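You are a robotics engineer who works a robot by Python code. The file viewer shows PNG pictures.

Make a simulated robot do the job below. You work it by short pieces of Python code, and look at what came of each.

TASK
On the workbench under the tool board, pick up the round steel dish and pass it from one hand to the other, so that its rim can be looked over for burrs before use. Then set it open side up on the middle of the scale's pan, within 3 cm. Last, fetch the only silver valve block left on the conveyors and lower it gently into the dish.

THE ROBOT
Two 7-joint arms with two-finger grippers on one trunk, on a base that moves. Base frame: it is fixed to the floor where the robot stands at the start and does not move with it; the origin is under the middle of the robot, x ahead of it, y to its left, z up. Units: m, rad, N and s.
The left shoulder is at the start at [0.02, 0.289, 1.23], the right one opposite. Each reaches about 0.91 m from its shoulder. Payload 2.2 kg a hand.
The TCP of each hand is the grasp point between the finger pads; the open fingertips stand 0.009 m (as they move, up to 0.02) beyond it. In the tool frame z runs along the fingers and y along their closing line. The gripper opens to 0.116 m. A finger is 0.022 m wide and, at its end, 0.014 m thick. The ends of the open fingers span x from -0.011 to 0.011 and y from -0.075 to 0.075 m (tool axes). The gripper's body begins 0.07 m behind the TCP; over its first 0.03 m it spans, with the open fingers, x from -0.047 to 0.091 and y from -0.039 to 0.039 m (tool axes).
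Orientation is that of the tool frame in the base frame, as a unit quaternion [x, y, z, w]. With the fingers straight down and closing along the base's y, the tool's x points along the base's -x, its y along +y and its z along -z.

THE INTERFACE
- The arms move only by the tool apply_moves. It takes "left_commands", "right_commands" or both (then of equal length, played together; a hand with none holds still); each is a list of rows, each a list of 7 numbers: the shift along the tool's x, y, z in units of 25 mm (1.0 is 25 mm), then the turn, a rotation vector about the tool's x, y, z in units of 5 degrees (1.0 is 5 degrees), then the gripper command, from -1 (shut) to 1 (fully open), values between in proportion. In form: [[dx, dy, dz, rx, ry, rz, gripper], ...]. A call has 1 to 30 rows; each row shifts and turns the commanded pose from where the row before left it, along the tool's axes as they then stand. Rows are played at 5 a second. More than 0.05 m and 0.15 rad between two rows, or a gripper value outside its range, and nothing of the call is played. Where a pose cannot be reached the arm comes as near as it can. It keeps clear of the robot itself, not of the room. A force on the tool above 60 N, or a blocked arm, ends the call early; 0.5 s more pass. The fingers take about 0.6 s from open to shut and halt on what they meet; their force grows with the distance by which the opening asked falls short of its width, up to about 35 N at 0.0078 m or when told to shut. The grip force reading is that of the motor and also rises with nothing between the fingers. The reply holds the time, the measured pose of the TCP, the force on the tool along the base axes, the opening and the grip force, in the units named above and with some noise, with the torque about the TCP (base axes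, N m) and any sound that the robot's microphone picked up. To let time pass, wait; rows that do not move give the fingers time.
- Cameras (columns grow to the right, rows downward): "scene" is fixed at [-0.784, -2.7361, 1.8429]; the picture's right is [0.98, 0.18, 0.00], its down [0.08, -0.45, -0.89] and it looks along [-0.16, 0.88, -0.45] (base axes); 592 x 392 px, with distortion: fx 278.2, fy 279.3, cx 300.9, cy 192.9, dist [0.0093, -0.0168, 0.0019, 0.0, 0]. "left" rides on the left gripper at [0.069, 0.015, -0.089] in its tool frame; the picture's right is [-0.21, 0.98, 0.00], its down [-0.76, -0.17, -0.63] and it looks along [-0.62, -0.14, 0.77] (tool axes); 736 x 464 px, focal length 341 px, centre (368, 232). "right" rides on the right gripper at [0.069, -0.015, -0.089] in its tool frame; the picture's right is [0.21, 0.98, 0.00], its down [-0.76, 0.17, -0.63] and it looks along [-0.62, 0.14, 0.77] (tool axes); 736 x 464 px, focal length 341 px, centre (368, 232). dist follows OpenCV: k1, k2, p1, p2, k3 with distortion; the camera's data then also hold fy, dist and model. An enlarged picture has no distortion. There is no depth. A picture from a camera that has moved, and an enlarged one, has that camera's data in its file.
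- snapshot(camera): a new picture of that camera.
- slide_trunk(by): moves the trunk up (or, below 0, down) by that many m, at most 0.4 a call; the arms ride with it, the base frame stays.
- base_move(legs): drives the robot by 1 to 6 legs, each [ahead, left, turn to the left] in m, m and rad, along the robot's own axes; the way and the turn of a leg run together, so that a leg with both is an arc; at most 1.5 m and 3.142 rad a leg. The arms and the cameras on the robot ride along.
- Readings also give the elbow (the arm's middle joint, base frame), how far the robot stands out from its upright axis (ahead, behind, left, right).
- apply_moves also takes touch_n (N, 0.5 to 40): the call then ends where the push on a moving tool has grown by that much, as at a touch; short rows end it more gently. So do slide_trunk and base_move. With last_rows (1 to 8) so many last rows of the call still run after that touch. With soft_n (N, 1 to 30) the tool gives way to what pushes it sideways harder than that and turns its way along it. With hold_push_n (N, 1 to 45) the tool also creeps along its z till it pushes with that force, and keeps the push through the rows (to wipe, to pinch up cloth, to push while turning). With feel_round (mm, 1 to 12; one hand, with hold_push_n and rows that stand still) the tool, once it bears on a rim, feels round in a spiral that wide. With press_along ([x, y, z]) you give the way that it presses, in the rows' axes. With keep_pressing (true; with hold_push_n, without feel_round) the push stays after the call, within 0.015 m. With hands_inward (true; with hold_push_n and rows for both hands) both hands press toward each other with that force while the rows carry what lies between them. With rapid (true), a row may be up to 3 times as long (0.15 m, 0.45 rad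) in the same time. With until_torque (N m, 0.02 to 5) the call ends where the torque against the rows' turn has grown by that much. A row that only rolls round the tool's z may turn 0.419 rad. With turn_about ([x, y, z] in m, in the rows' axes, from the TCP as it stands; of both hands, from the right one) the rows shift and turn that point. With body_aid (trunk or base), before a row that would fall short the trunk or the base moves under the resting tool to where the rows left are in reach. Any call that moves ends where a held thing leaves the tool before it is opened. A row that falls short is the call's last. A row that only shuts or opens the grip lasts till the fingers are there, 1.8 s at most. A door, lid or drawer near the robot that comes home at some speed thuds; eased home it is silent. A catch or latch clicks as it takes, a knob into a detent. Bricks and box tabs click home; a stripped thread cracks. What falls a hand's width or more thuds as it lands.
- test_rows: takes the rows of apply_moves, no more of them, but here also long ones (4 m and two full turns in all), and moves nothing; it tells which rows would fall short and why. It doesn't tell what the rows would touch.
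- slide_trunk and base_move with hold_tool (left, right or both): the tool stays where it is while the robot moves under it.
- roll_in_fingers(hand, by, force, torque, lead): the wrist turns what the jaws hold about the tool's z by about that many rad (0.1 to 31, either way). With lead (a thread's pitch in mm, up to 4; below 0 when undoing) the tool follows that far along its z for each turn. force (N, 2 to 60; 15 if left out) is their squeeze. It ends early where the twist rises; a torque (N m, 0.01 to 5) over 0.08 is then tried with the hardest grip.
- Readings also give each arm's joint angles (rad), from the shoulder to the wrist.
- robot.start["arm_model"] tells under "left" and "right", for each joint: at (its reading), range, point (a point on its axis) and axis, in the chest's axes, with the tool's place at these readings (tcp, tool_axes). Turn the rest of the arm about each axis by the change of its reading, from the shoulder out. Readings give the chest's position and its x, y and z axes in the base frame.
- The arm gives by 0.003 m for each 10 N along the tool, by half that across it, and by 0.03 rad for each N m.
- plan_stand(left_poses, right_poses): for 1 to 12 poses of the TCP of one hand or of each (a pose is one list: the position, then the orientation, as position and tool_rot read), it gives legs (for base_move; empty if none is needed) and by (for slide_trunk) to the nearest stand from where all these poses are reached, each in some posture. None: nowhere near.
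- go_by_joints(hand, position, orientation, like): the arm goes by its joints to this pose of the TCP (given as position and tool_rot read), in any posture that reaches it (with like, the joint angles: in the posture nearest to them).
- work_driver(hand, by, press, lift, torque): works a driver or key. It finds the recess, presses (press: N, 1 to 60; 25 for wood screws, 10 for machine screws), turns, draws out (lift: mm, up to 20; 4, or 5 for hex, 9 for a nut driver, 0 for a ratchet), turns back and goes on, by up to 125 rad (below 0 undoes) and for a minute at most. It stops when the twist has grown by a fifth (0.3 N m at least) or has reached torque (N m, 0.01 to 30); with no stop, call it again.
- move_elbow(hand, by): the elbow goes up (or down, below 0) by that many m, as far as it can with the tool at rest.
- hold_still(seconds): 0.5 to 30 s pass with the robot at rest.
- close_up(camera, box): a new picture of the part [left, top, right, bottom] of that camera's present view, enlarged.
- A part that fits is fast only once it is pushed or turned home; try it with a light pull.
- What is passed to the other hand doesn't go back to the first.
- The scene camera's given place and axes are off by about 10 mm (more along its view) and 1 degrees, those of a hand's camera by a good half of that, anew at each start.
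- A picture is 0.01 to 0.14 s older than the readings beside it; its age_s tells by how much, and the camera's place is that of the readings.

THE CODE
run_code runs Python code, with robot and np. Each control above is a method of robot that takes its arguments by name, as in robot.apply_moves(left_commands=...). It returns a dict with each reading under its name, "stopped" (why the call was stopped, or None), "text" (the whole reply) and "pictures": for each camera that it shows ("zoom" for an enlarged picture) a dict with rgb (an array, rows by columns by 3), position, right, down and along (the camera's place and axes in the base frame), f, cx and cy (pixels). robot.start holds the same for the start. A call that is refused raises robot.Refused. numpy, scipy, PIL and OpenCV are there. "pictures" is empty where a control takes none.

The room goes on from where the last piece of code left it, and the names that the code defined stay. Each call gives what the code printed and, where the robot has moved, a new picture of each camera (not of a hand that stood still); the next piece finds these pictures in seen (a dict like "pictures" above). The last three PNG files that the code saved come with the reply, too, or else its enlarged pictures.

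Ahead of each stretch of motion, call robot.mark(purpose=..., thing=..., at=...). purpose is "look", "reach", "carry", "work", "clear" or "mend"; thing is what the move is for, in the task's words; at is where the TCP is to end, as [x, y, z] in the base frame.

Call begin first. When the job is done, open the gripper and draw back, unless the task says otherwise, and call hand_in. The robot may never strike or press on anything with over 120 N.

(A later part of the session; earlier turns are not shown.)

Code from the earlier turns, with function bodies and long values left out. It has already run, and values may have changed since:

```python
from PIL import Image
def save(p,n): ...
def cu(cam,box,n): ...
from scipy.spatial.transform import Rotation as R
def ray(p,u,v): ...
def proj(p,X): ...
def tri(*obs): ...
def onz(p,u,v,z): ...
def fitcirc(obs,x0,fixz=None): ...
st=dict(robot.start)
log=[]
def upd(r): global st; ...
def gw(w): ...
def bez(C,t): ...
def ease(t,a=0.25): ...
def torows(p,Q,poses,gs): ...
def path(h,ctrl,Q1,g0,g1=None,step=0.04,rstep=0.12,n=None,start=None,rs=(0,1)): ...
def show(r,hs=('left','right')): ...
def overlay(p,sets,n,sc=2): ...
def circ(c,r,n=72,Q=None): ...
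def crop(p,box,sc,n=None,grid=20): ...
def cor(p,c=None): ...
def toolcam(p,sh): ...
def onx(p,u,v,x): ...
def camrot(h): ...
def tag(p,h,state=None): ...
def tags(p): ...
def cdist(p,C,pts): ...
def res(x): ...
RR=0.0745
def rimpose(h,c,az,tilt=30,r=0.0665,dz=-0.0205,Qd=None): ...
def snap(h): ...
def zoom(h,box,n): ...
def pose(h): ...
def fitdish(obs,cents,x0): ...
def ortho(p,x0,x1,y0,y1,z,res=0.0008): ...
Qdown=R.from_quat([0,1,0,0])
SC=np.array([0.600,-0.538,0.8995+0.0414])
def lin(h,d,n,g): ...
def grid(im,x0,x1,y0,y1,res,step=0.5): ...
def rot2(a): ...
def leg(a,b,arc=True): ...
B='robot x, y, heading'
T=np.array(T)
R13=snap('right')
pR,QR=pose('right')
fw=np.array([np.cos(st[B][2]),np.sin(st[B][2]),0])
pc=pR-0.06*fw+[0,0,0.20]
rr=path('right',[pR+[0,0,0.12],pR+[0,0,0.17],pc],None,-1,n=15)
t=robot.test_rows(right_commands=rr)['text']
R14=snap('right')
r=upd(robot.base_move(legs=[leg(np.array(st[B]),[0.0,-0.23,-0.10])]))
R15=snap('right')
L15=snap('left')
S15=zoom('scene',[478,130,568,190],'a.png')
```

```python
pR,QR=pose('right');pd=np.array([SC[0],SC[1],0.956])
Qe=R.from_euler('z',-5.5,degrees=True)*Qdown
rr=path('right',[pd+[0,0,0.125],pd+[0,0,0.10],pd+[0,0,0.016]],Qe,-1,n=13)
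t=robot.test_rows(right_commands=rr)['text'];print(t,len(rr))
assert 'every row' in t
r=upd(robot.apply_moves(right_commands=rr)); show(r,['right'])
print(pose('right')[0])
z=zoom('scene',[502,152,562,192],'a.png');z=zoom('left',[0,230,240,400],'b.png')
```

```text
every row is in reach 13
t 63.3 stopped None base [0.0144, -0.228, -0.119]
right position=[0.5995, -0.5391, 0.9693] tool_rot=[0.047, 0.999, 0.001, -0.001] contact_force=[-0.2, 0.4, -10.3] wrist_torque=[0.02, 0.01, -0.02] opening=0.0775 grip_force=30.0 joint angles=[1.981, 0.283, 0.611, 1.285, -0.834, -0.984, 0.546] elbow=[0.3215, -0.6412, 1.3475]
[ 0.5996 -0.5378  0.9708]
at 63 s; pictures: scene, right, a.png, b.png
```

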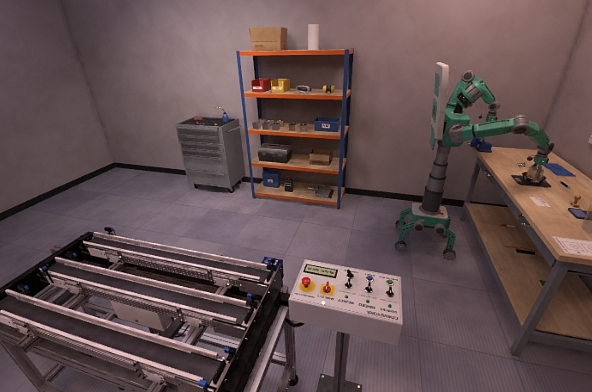

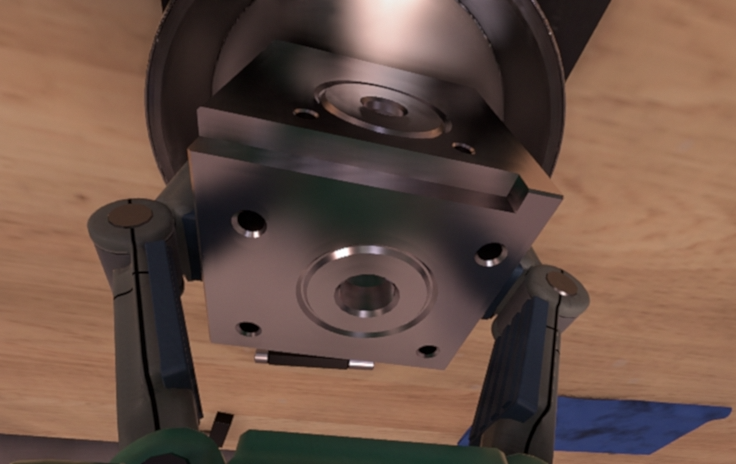

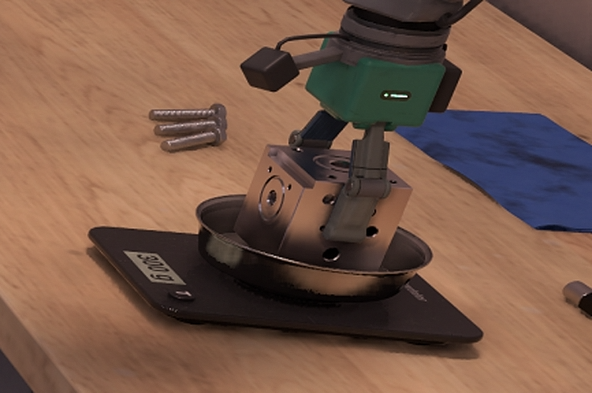

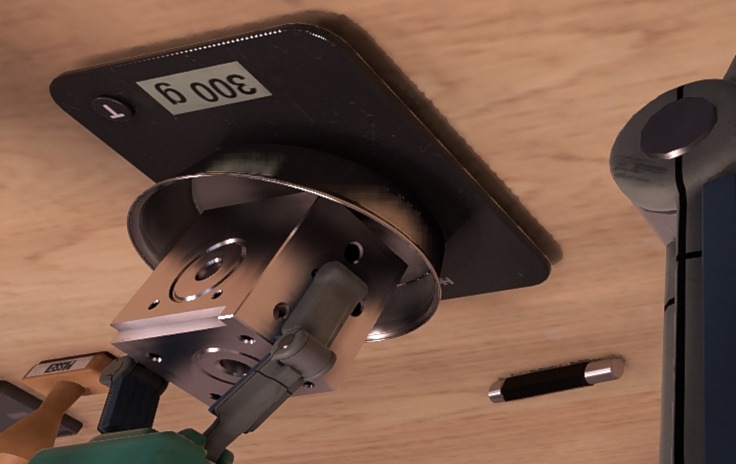

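```python
rr=lin('right',[0,0,-0.009],3,-1)+lin('right',[0,0,-0.0135],9,-1)
r=upd(robot.apply_moves(right_commands=rr,touch_n=8)); show(r,['right'])
print(pose('right')[0])
z=zoom('scene',[502,152,562,192],'a.png');z=zoom('left',[0,230,240,400],'b.png')
```

```text
t 65.3 stopped stopped in row 8 (right hand): the force on the tool changed by as much as was asked; the commanded pose now lies on the row's line, as far along as the tool got base [0.0142, -0.228, -0.119]
right position=[0.6005, -0.5374, 0.9595] tool_rot=[0.047, 0.999, -0.001, -0.002] contact_force=[0.3, 0.3, -6.7] wrist_torque=[-0.06, 0.06, 0.01] opening=0.0775 grip_force=30.9 joint angles=[1.962, 0.272, 0.604, 1.271, -0.831, -0.974, 0.543] elbow=[0.3242, -0.6408, 1.3428]
[ 0.6008 -0.5367  0.9618]
at 65 s; pictures: scene, right, a.png, b.png
```

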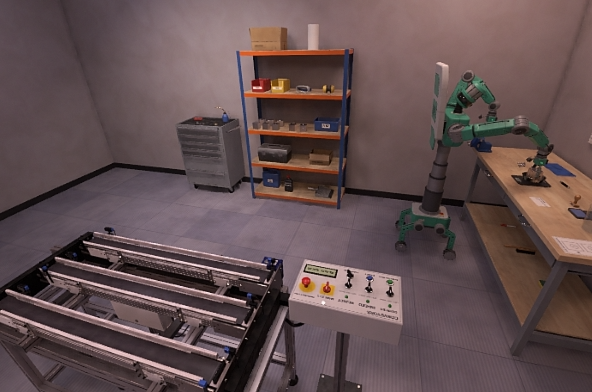

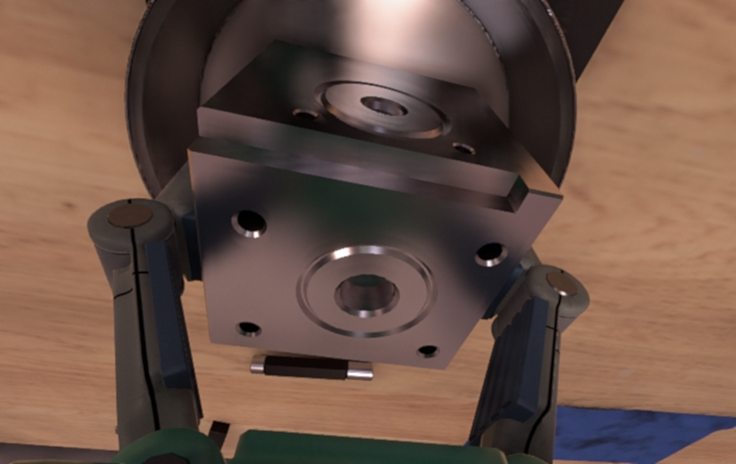

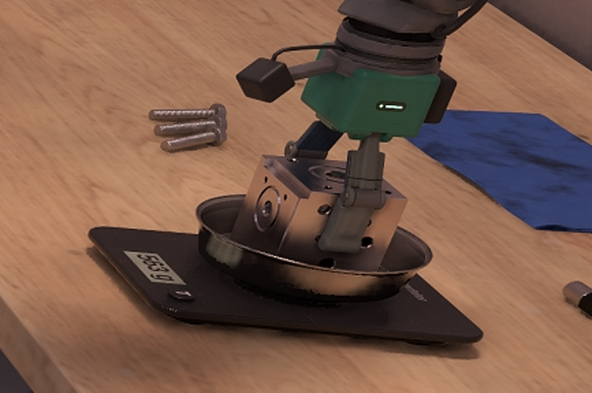

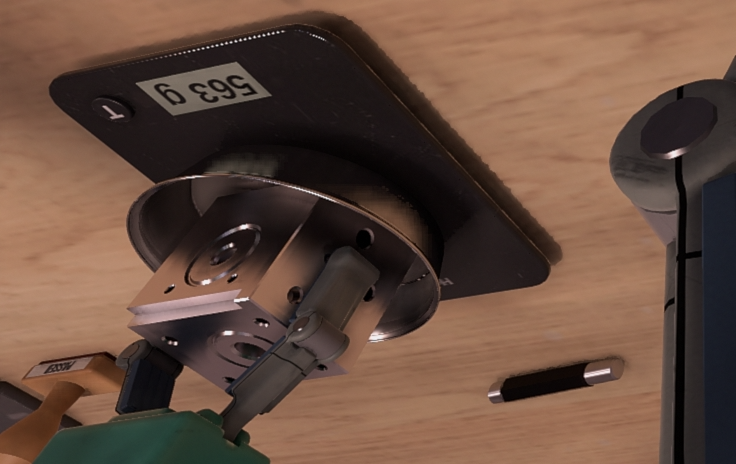

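```python
r=upd(robot.apply_moves(right_commands=lin('right',[0,0,-0.002],2,-1))); show(r,['right'])
print(pose('right')[0])
z=zoom('left',[0,230,240,400],'b.png')
```

```text
t 65.9 stopped None base [0.0144, -0.228, -0.119]
right position=[0.6006, -0.5374, 0.9595] tool_rot=[0.047, 0.999, -0.001, -0.002] contact_force=[-0.7, 0.0, -4.8] wrist_torque=[-0.1, 0.1, 0.03] opening=0.0775 grip_force=30.4 joint angles=[1.962, 0.272, 0.604, 1.269, -0.831, -0.974, 0.541] elbow=[0.3272, -0.6391, 1.3424]
[ 0.6008 -0.5366  0.9618]
at 66 s; pictures: scene, b.png
```

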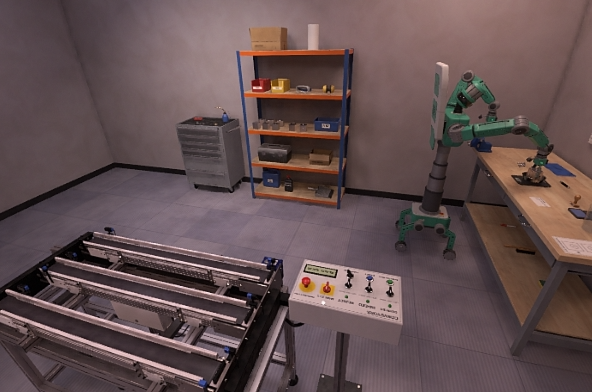

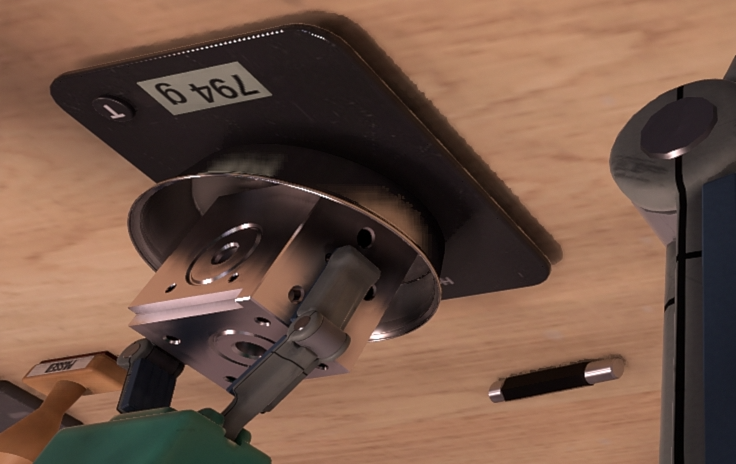

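```python
pR,QR=pose('right');pe=np.array([0.47,-0.53,1.15])
rr=[[0,0,0,0,0,0,gw(w)] for w in(0.078,0.098)]+path('right',[pR+[0,0,0.13],pR+[0,0,0.17],pe],None,gw(0.098),1)
t=robot.test_rows(right_commands=rr)['text'];print(t,len(rr))
assert 'every row' in t
robot.mark(purpose='clear',thing='silver valve block',at=pe.tolist())
r=upd(robot.apply_moves(right_commands=rr)); show(r,['right'])
Sf=zoom('scene',[502,152,562,192],'a.png');overlay(Sf,[(circ(SC,RR),(0,255,0))],'a.png',2)
Lf=zoom('left',[0,230,240,400],'b.png')
Rf=snap('right')
Image.fromarray(np.hstack([ortho(Rf,0.42,0.78,-0.70,-0.38,0.8995),ortho(Sf,0.42,0.78,-0.70,-0.38,0.8995),ortho(Rf,0.42,0.78,-0.70,-0.38,0.941)])).save('c.png')
print([l for q in log for l in q['text'].splitlines() if any(w in l.lower() for w in('sound','thud','click','heard','bump'))])
```

```text
every row is in reach 11
t 69.7 stopped None base [0.0143, -0.228, -0.119]
right position=[0.4677, -0.529, 1.1438] tool_rot=[0.047, 0.999, 0.0, 0.001] contact_force=[-0.2, -0.3, 0.1] wrist_torque=[0.01, 0.02, 0.01] opening=0.1135 grip_force=0.0 joint angles=[2.508, 0.463, 0.604, 1.815, -0.791, -1.1, 0.716] elbow=[0.1959, -0.691, 1.484]
[]
at 70 s; pictures: scene, right, a.png, b.png, c.png
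```

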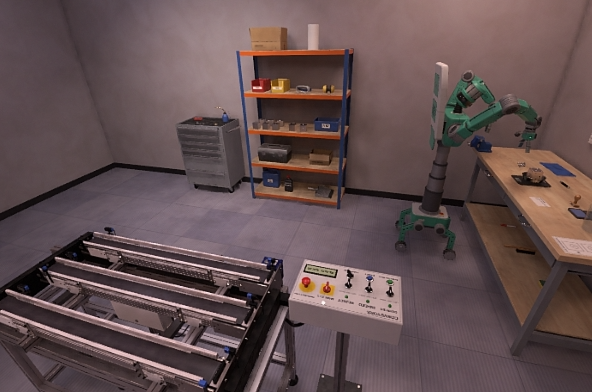

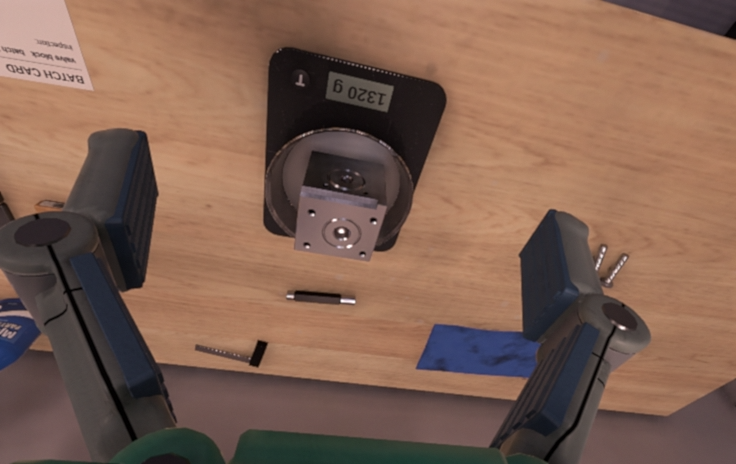

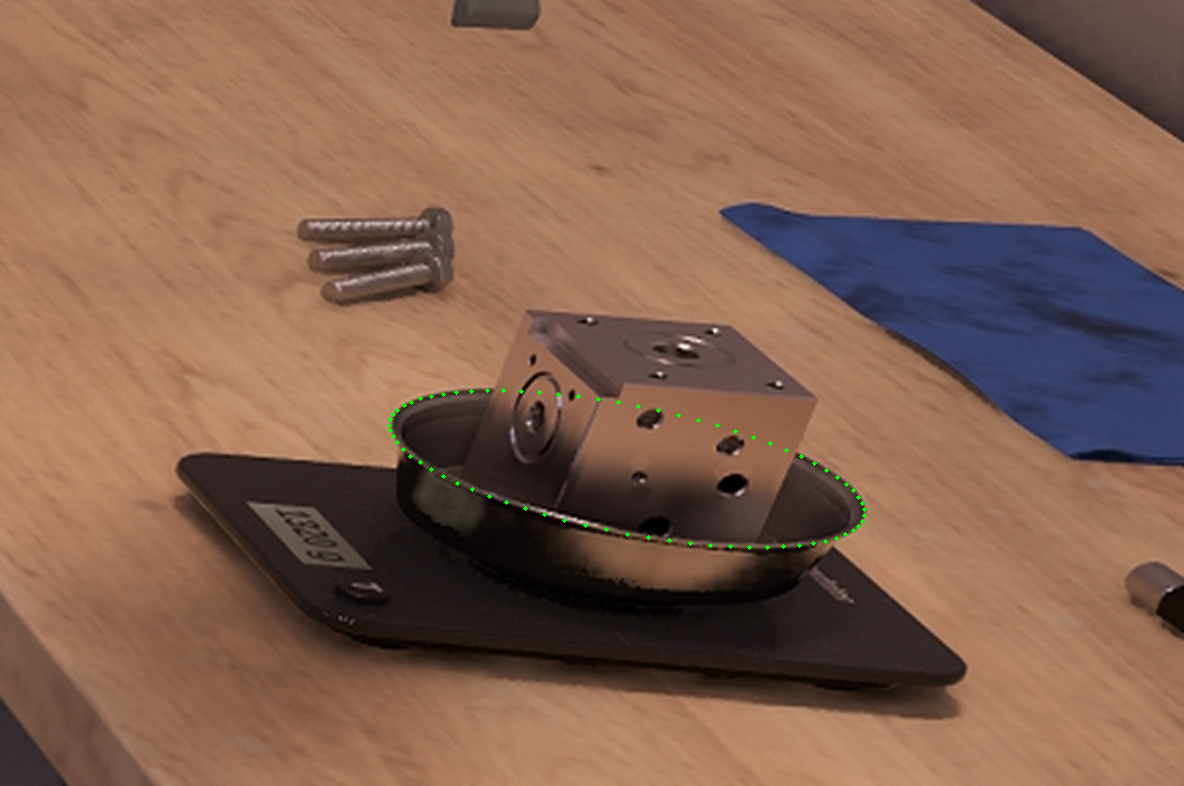

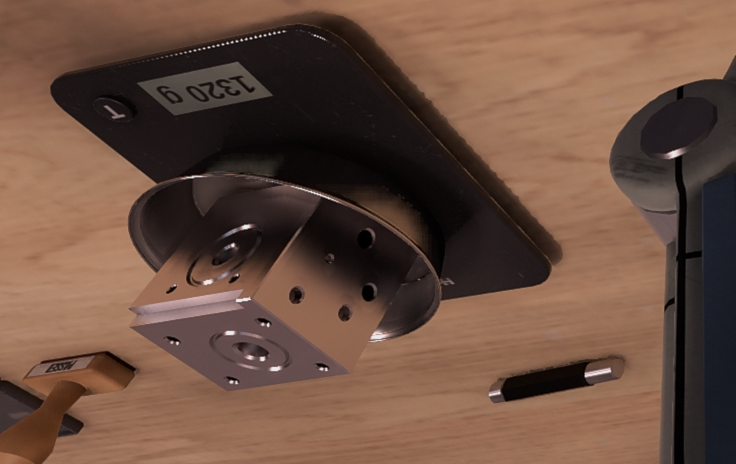

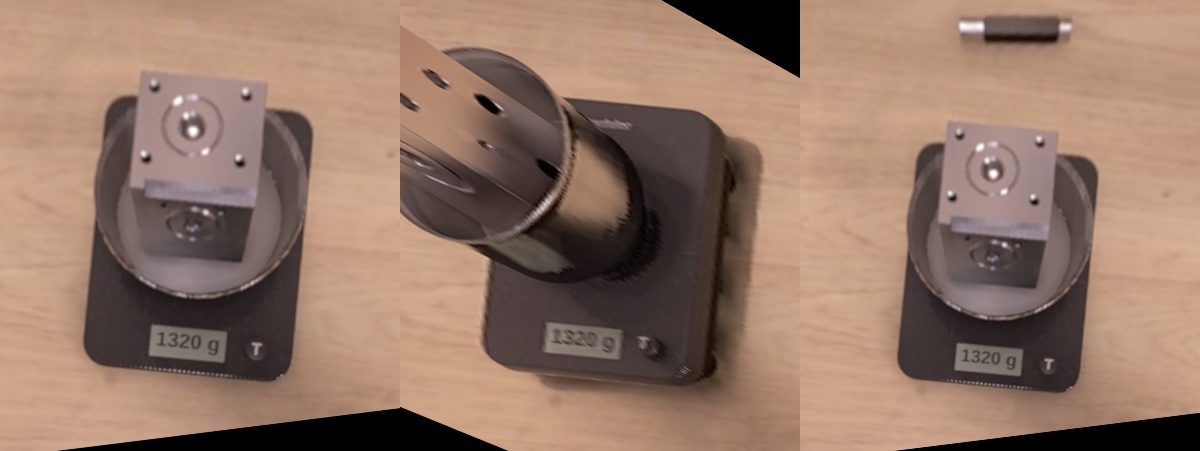

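Request:
hand_in()

```text
Handed in.
```

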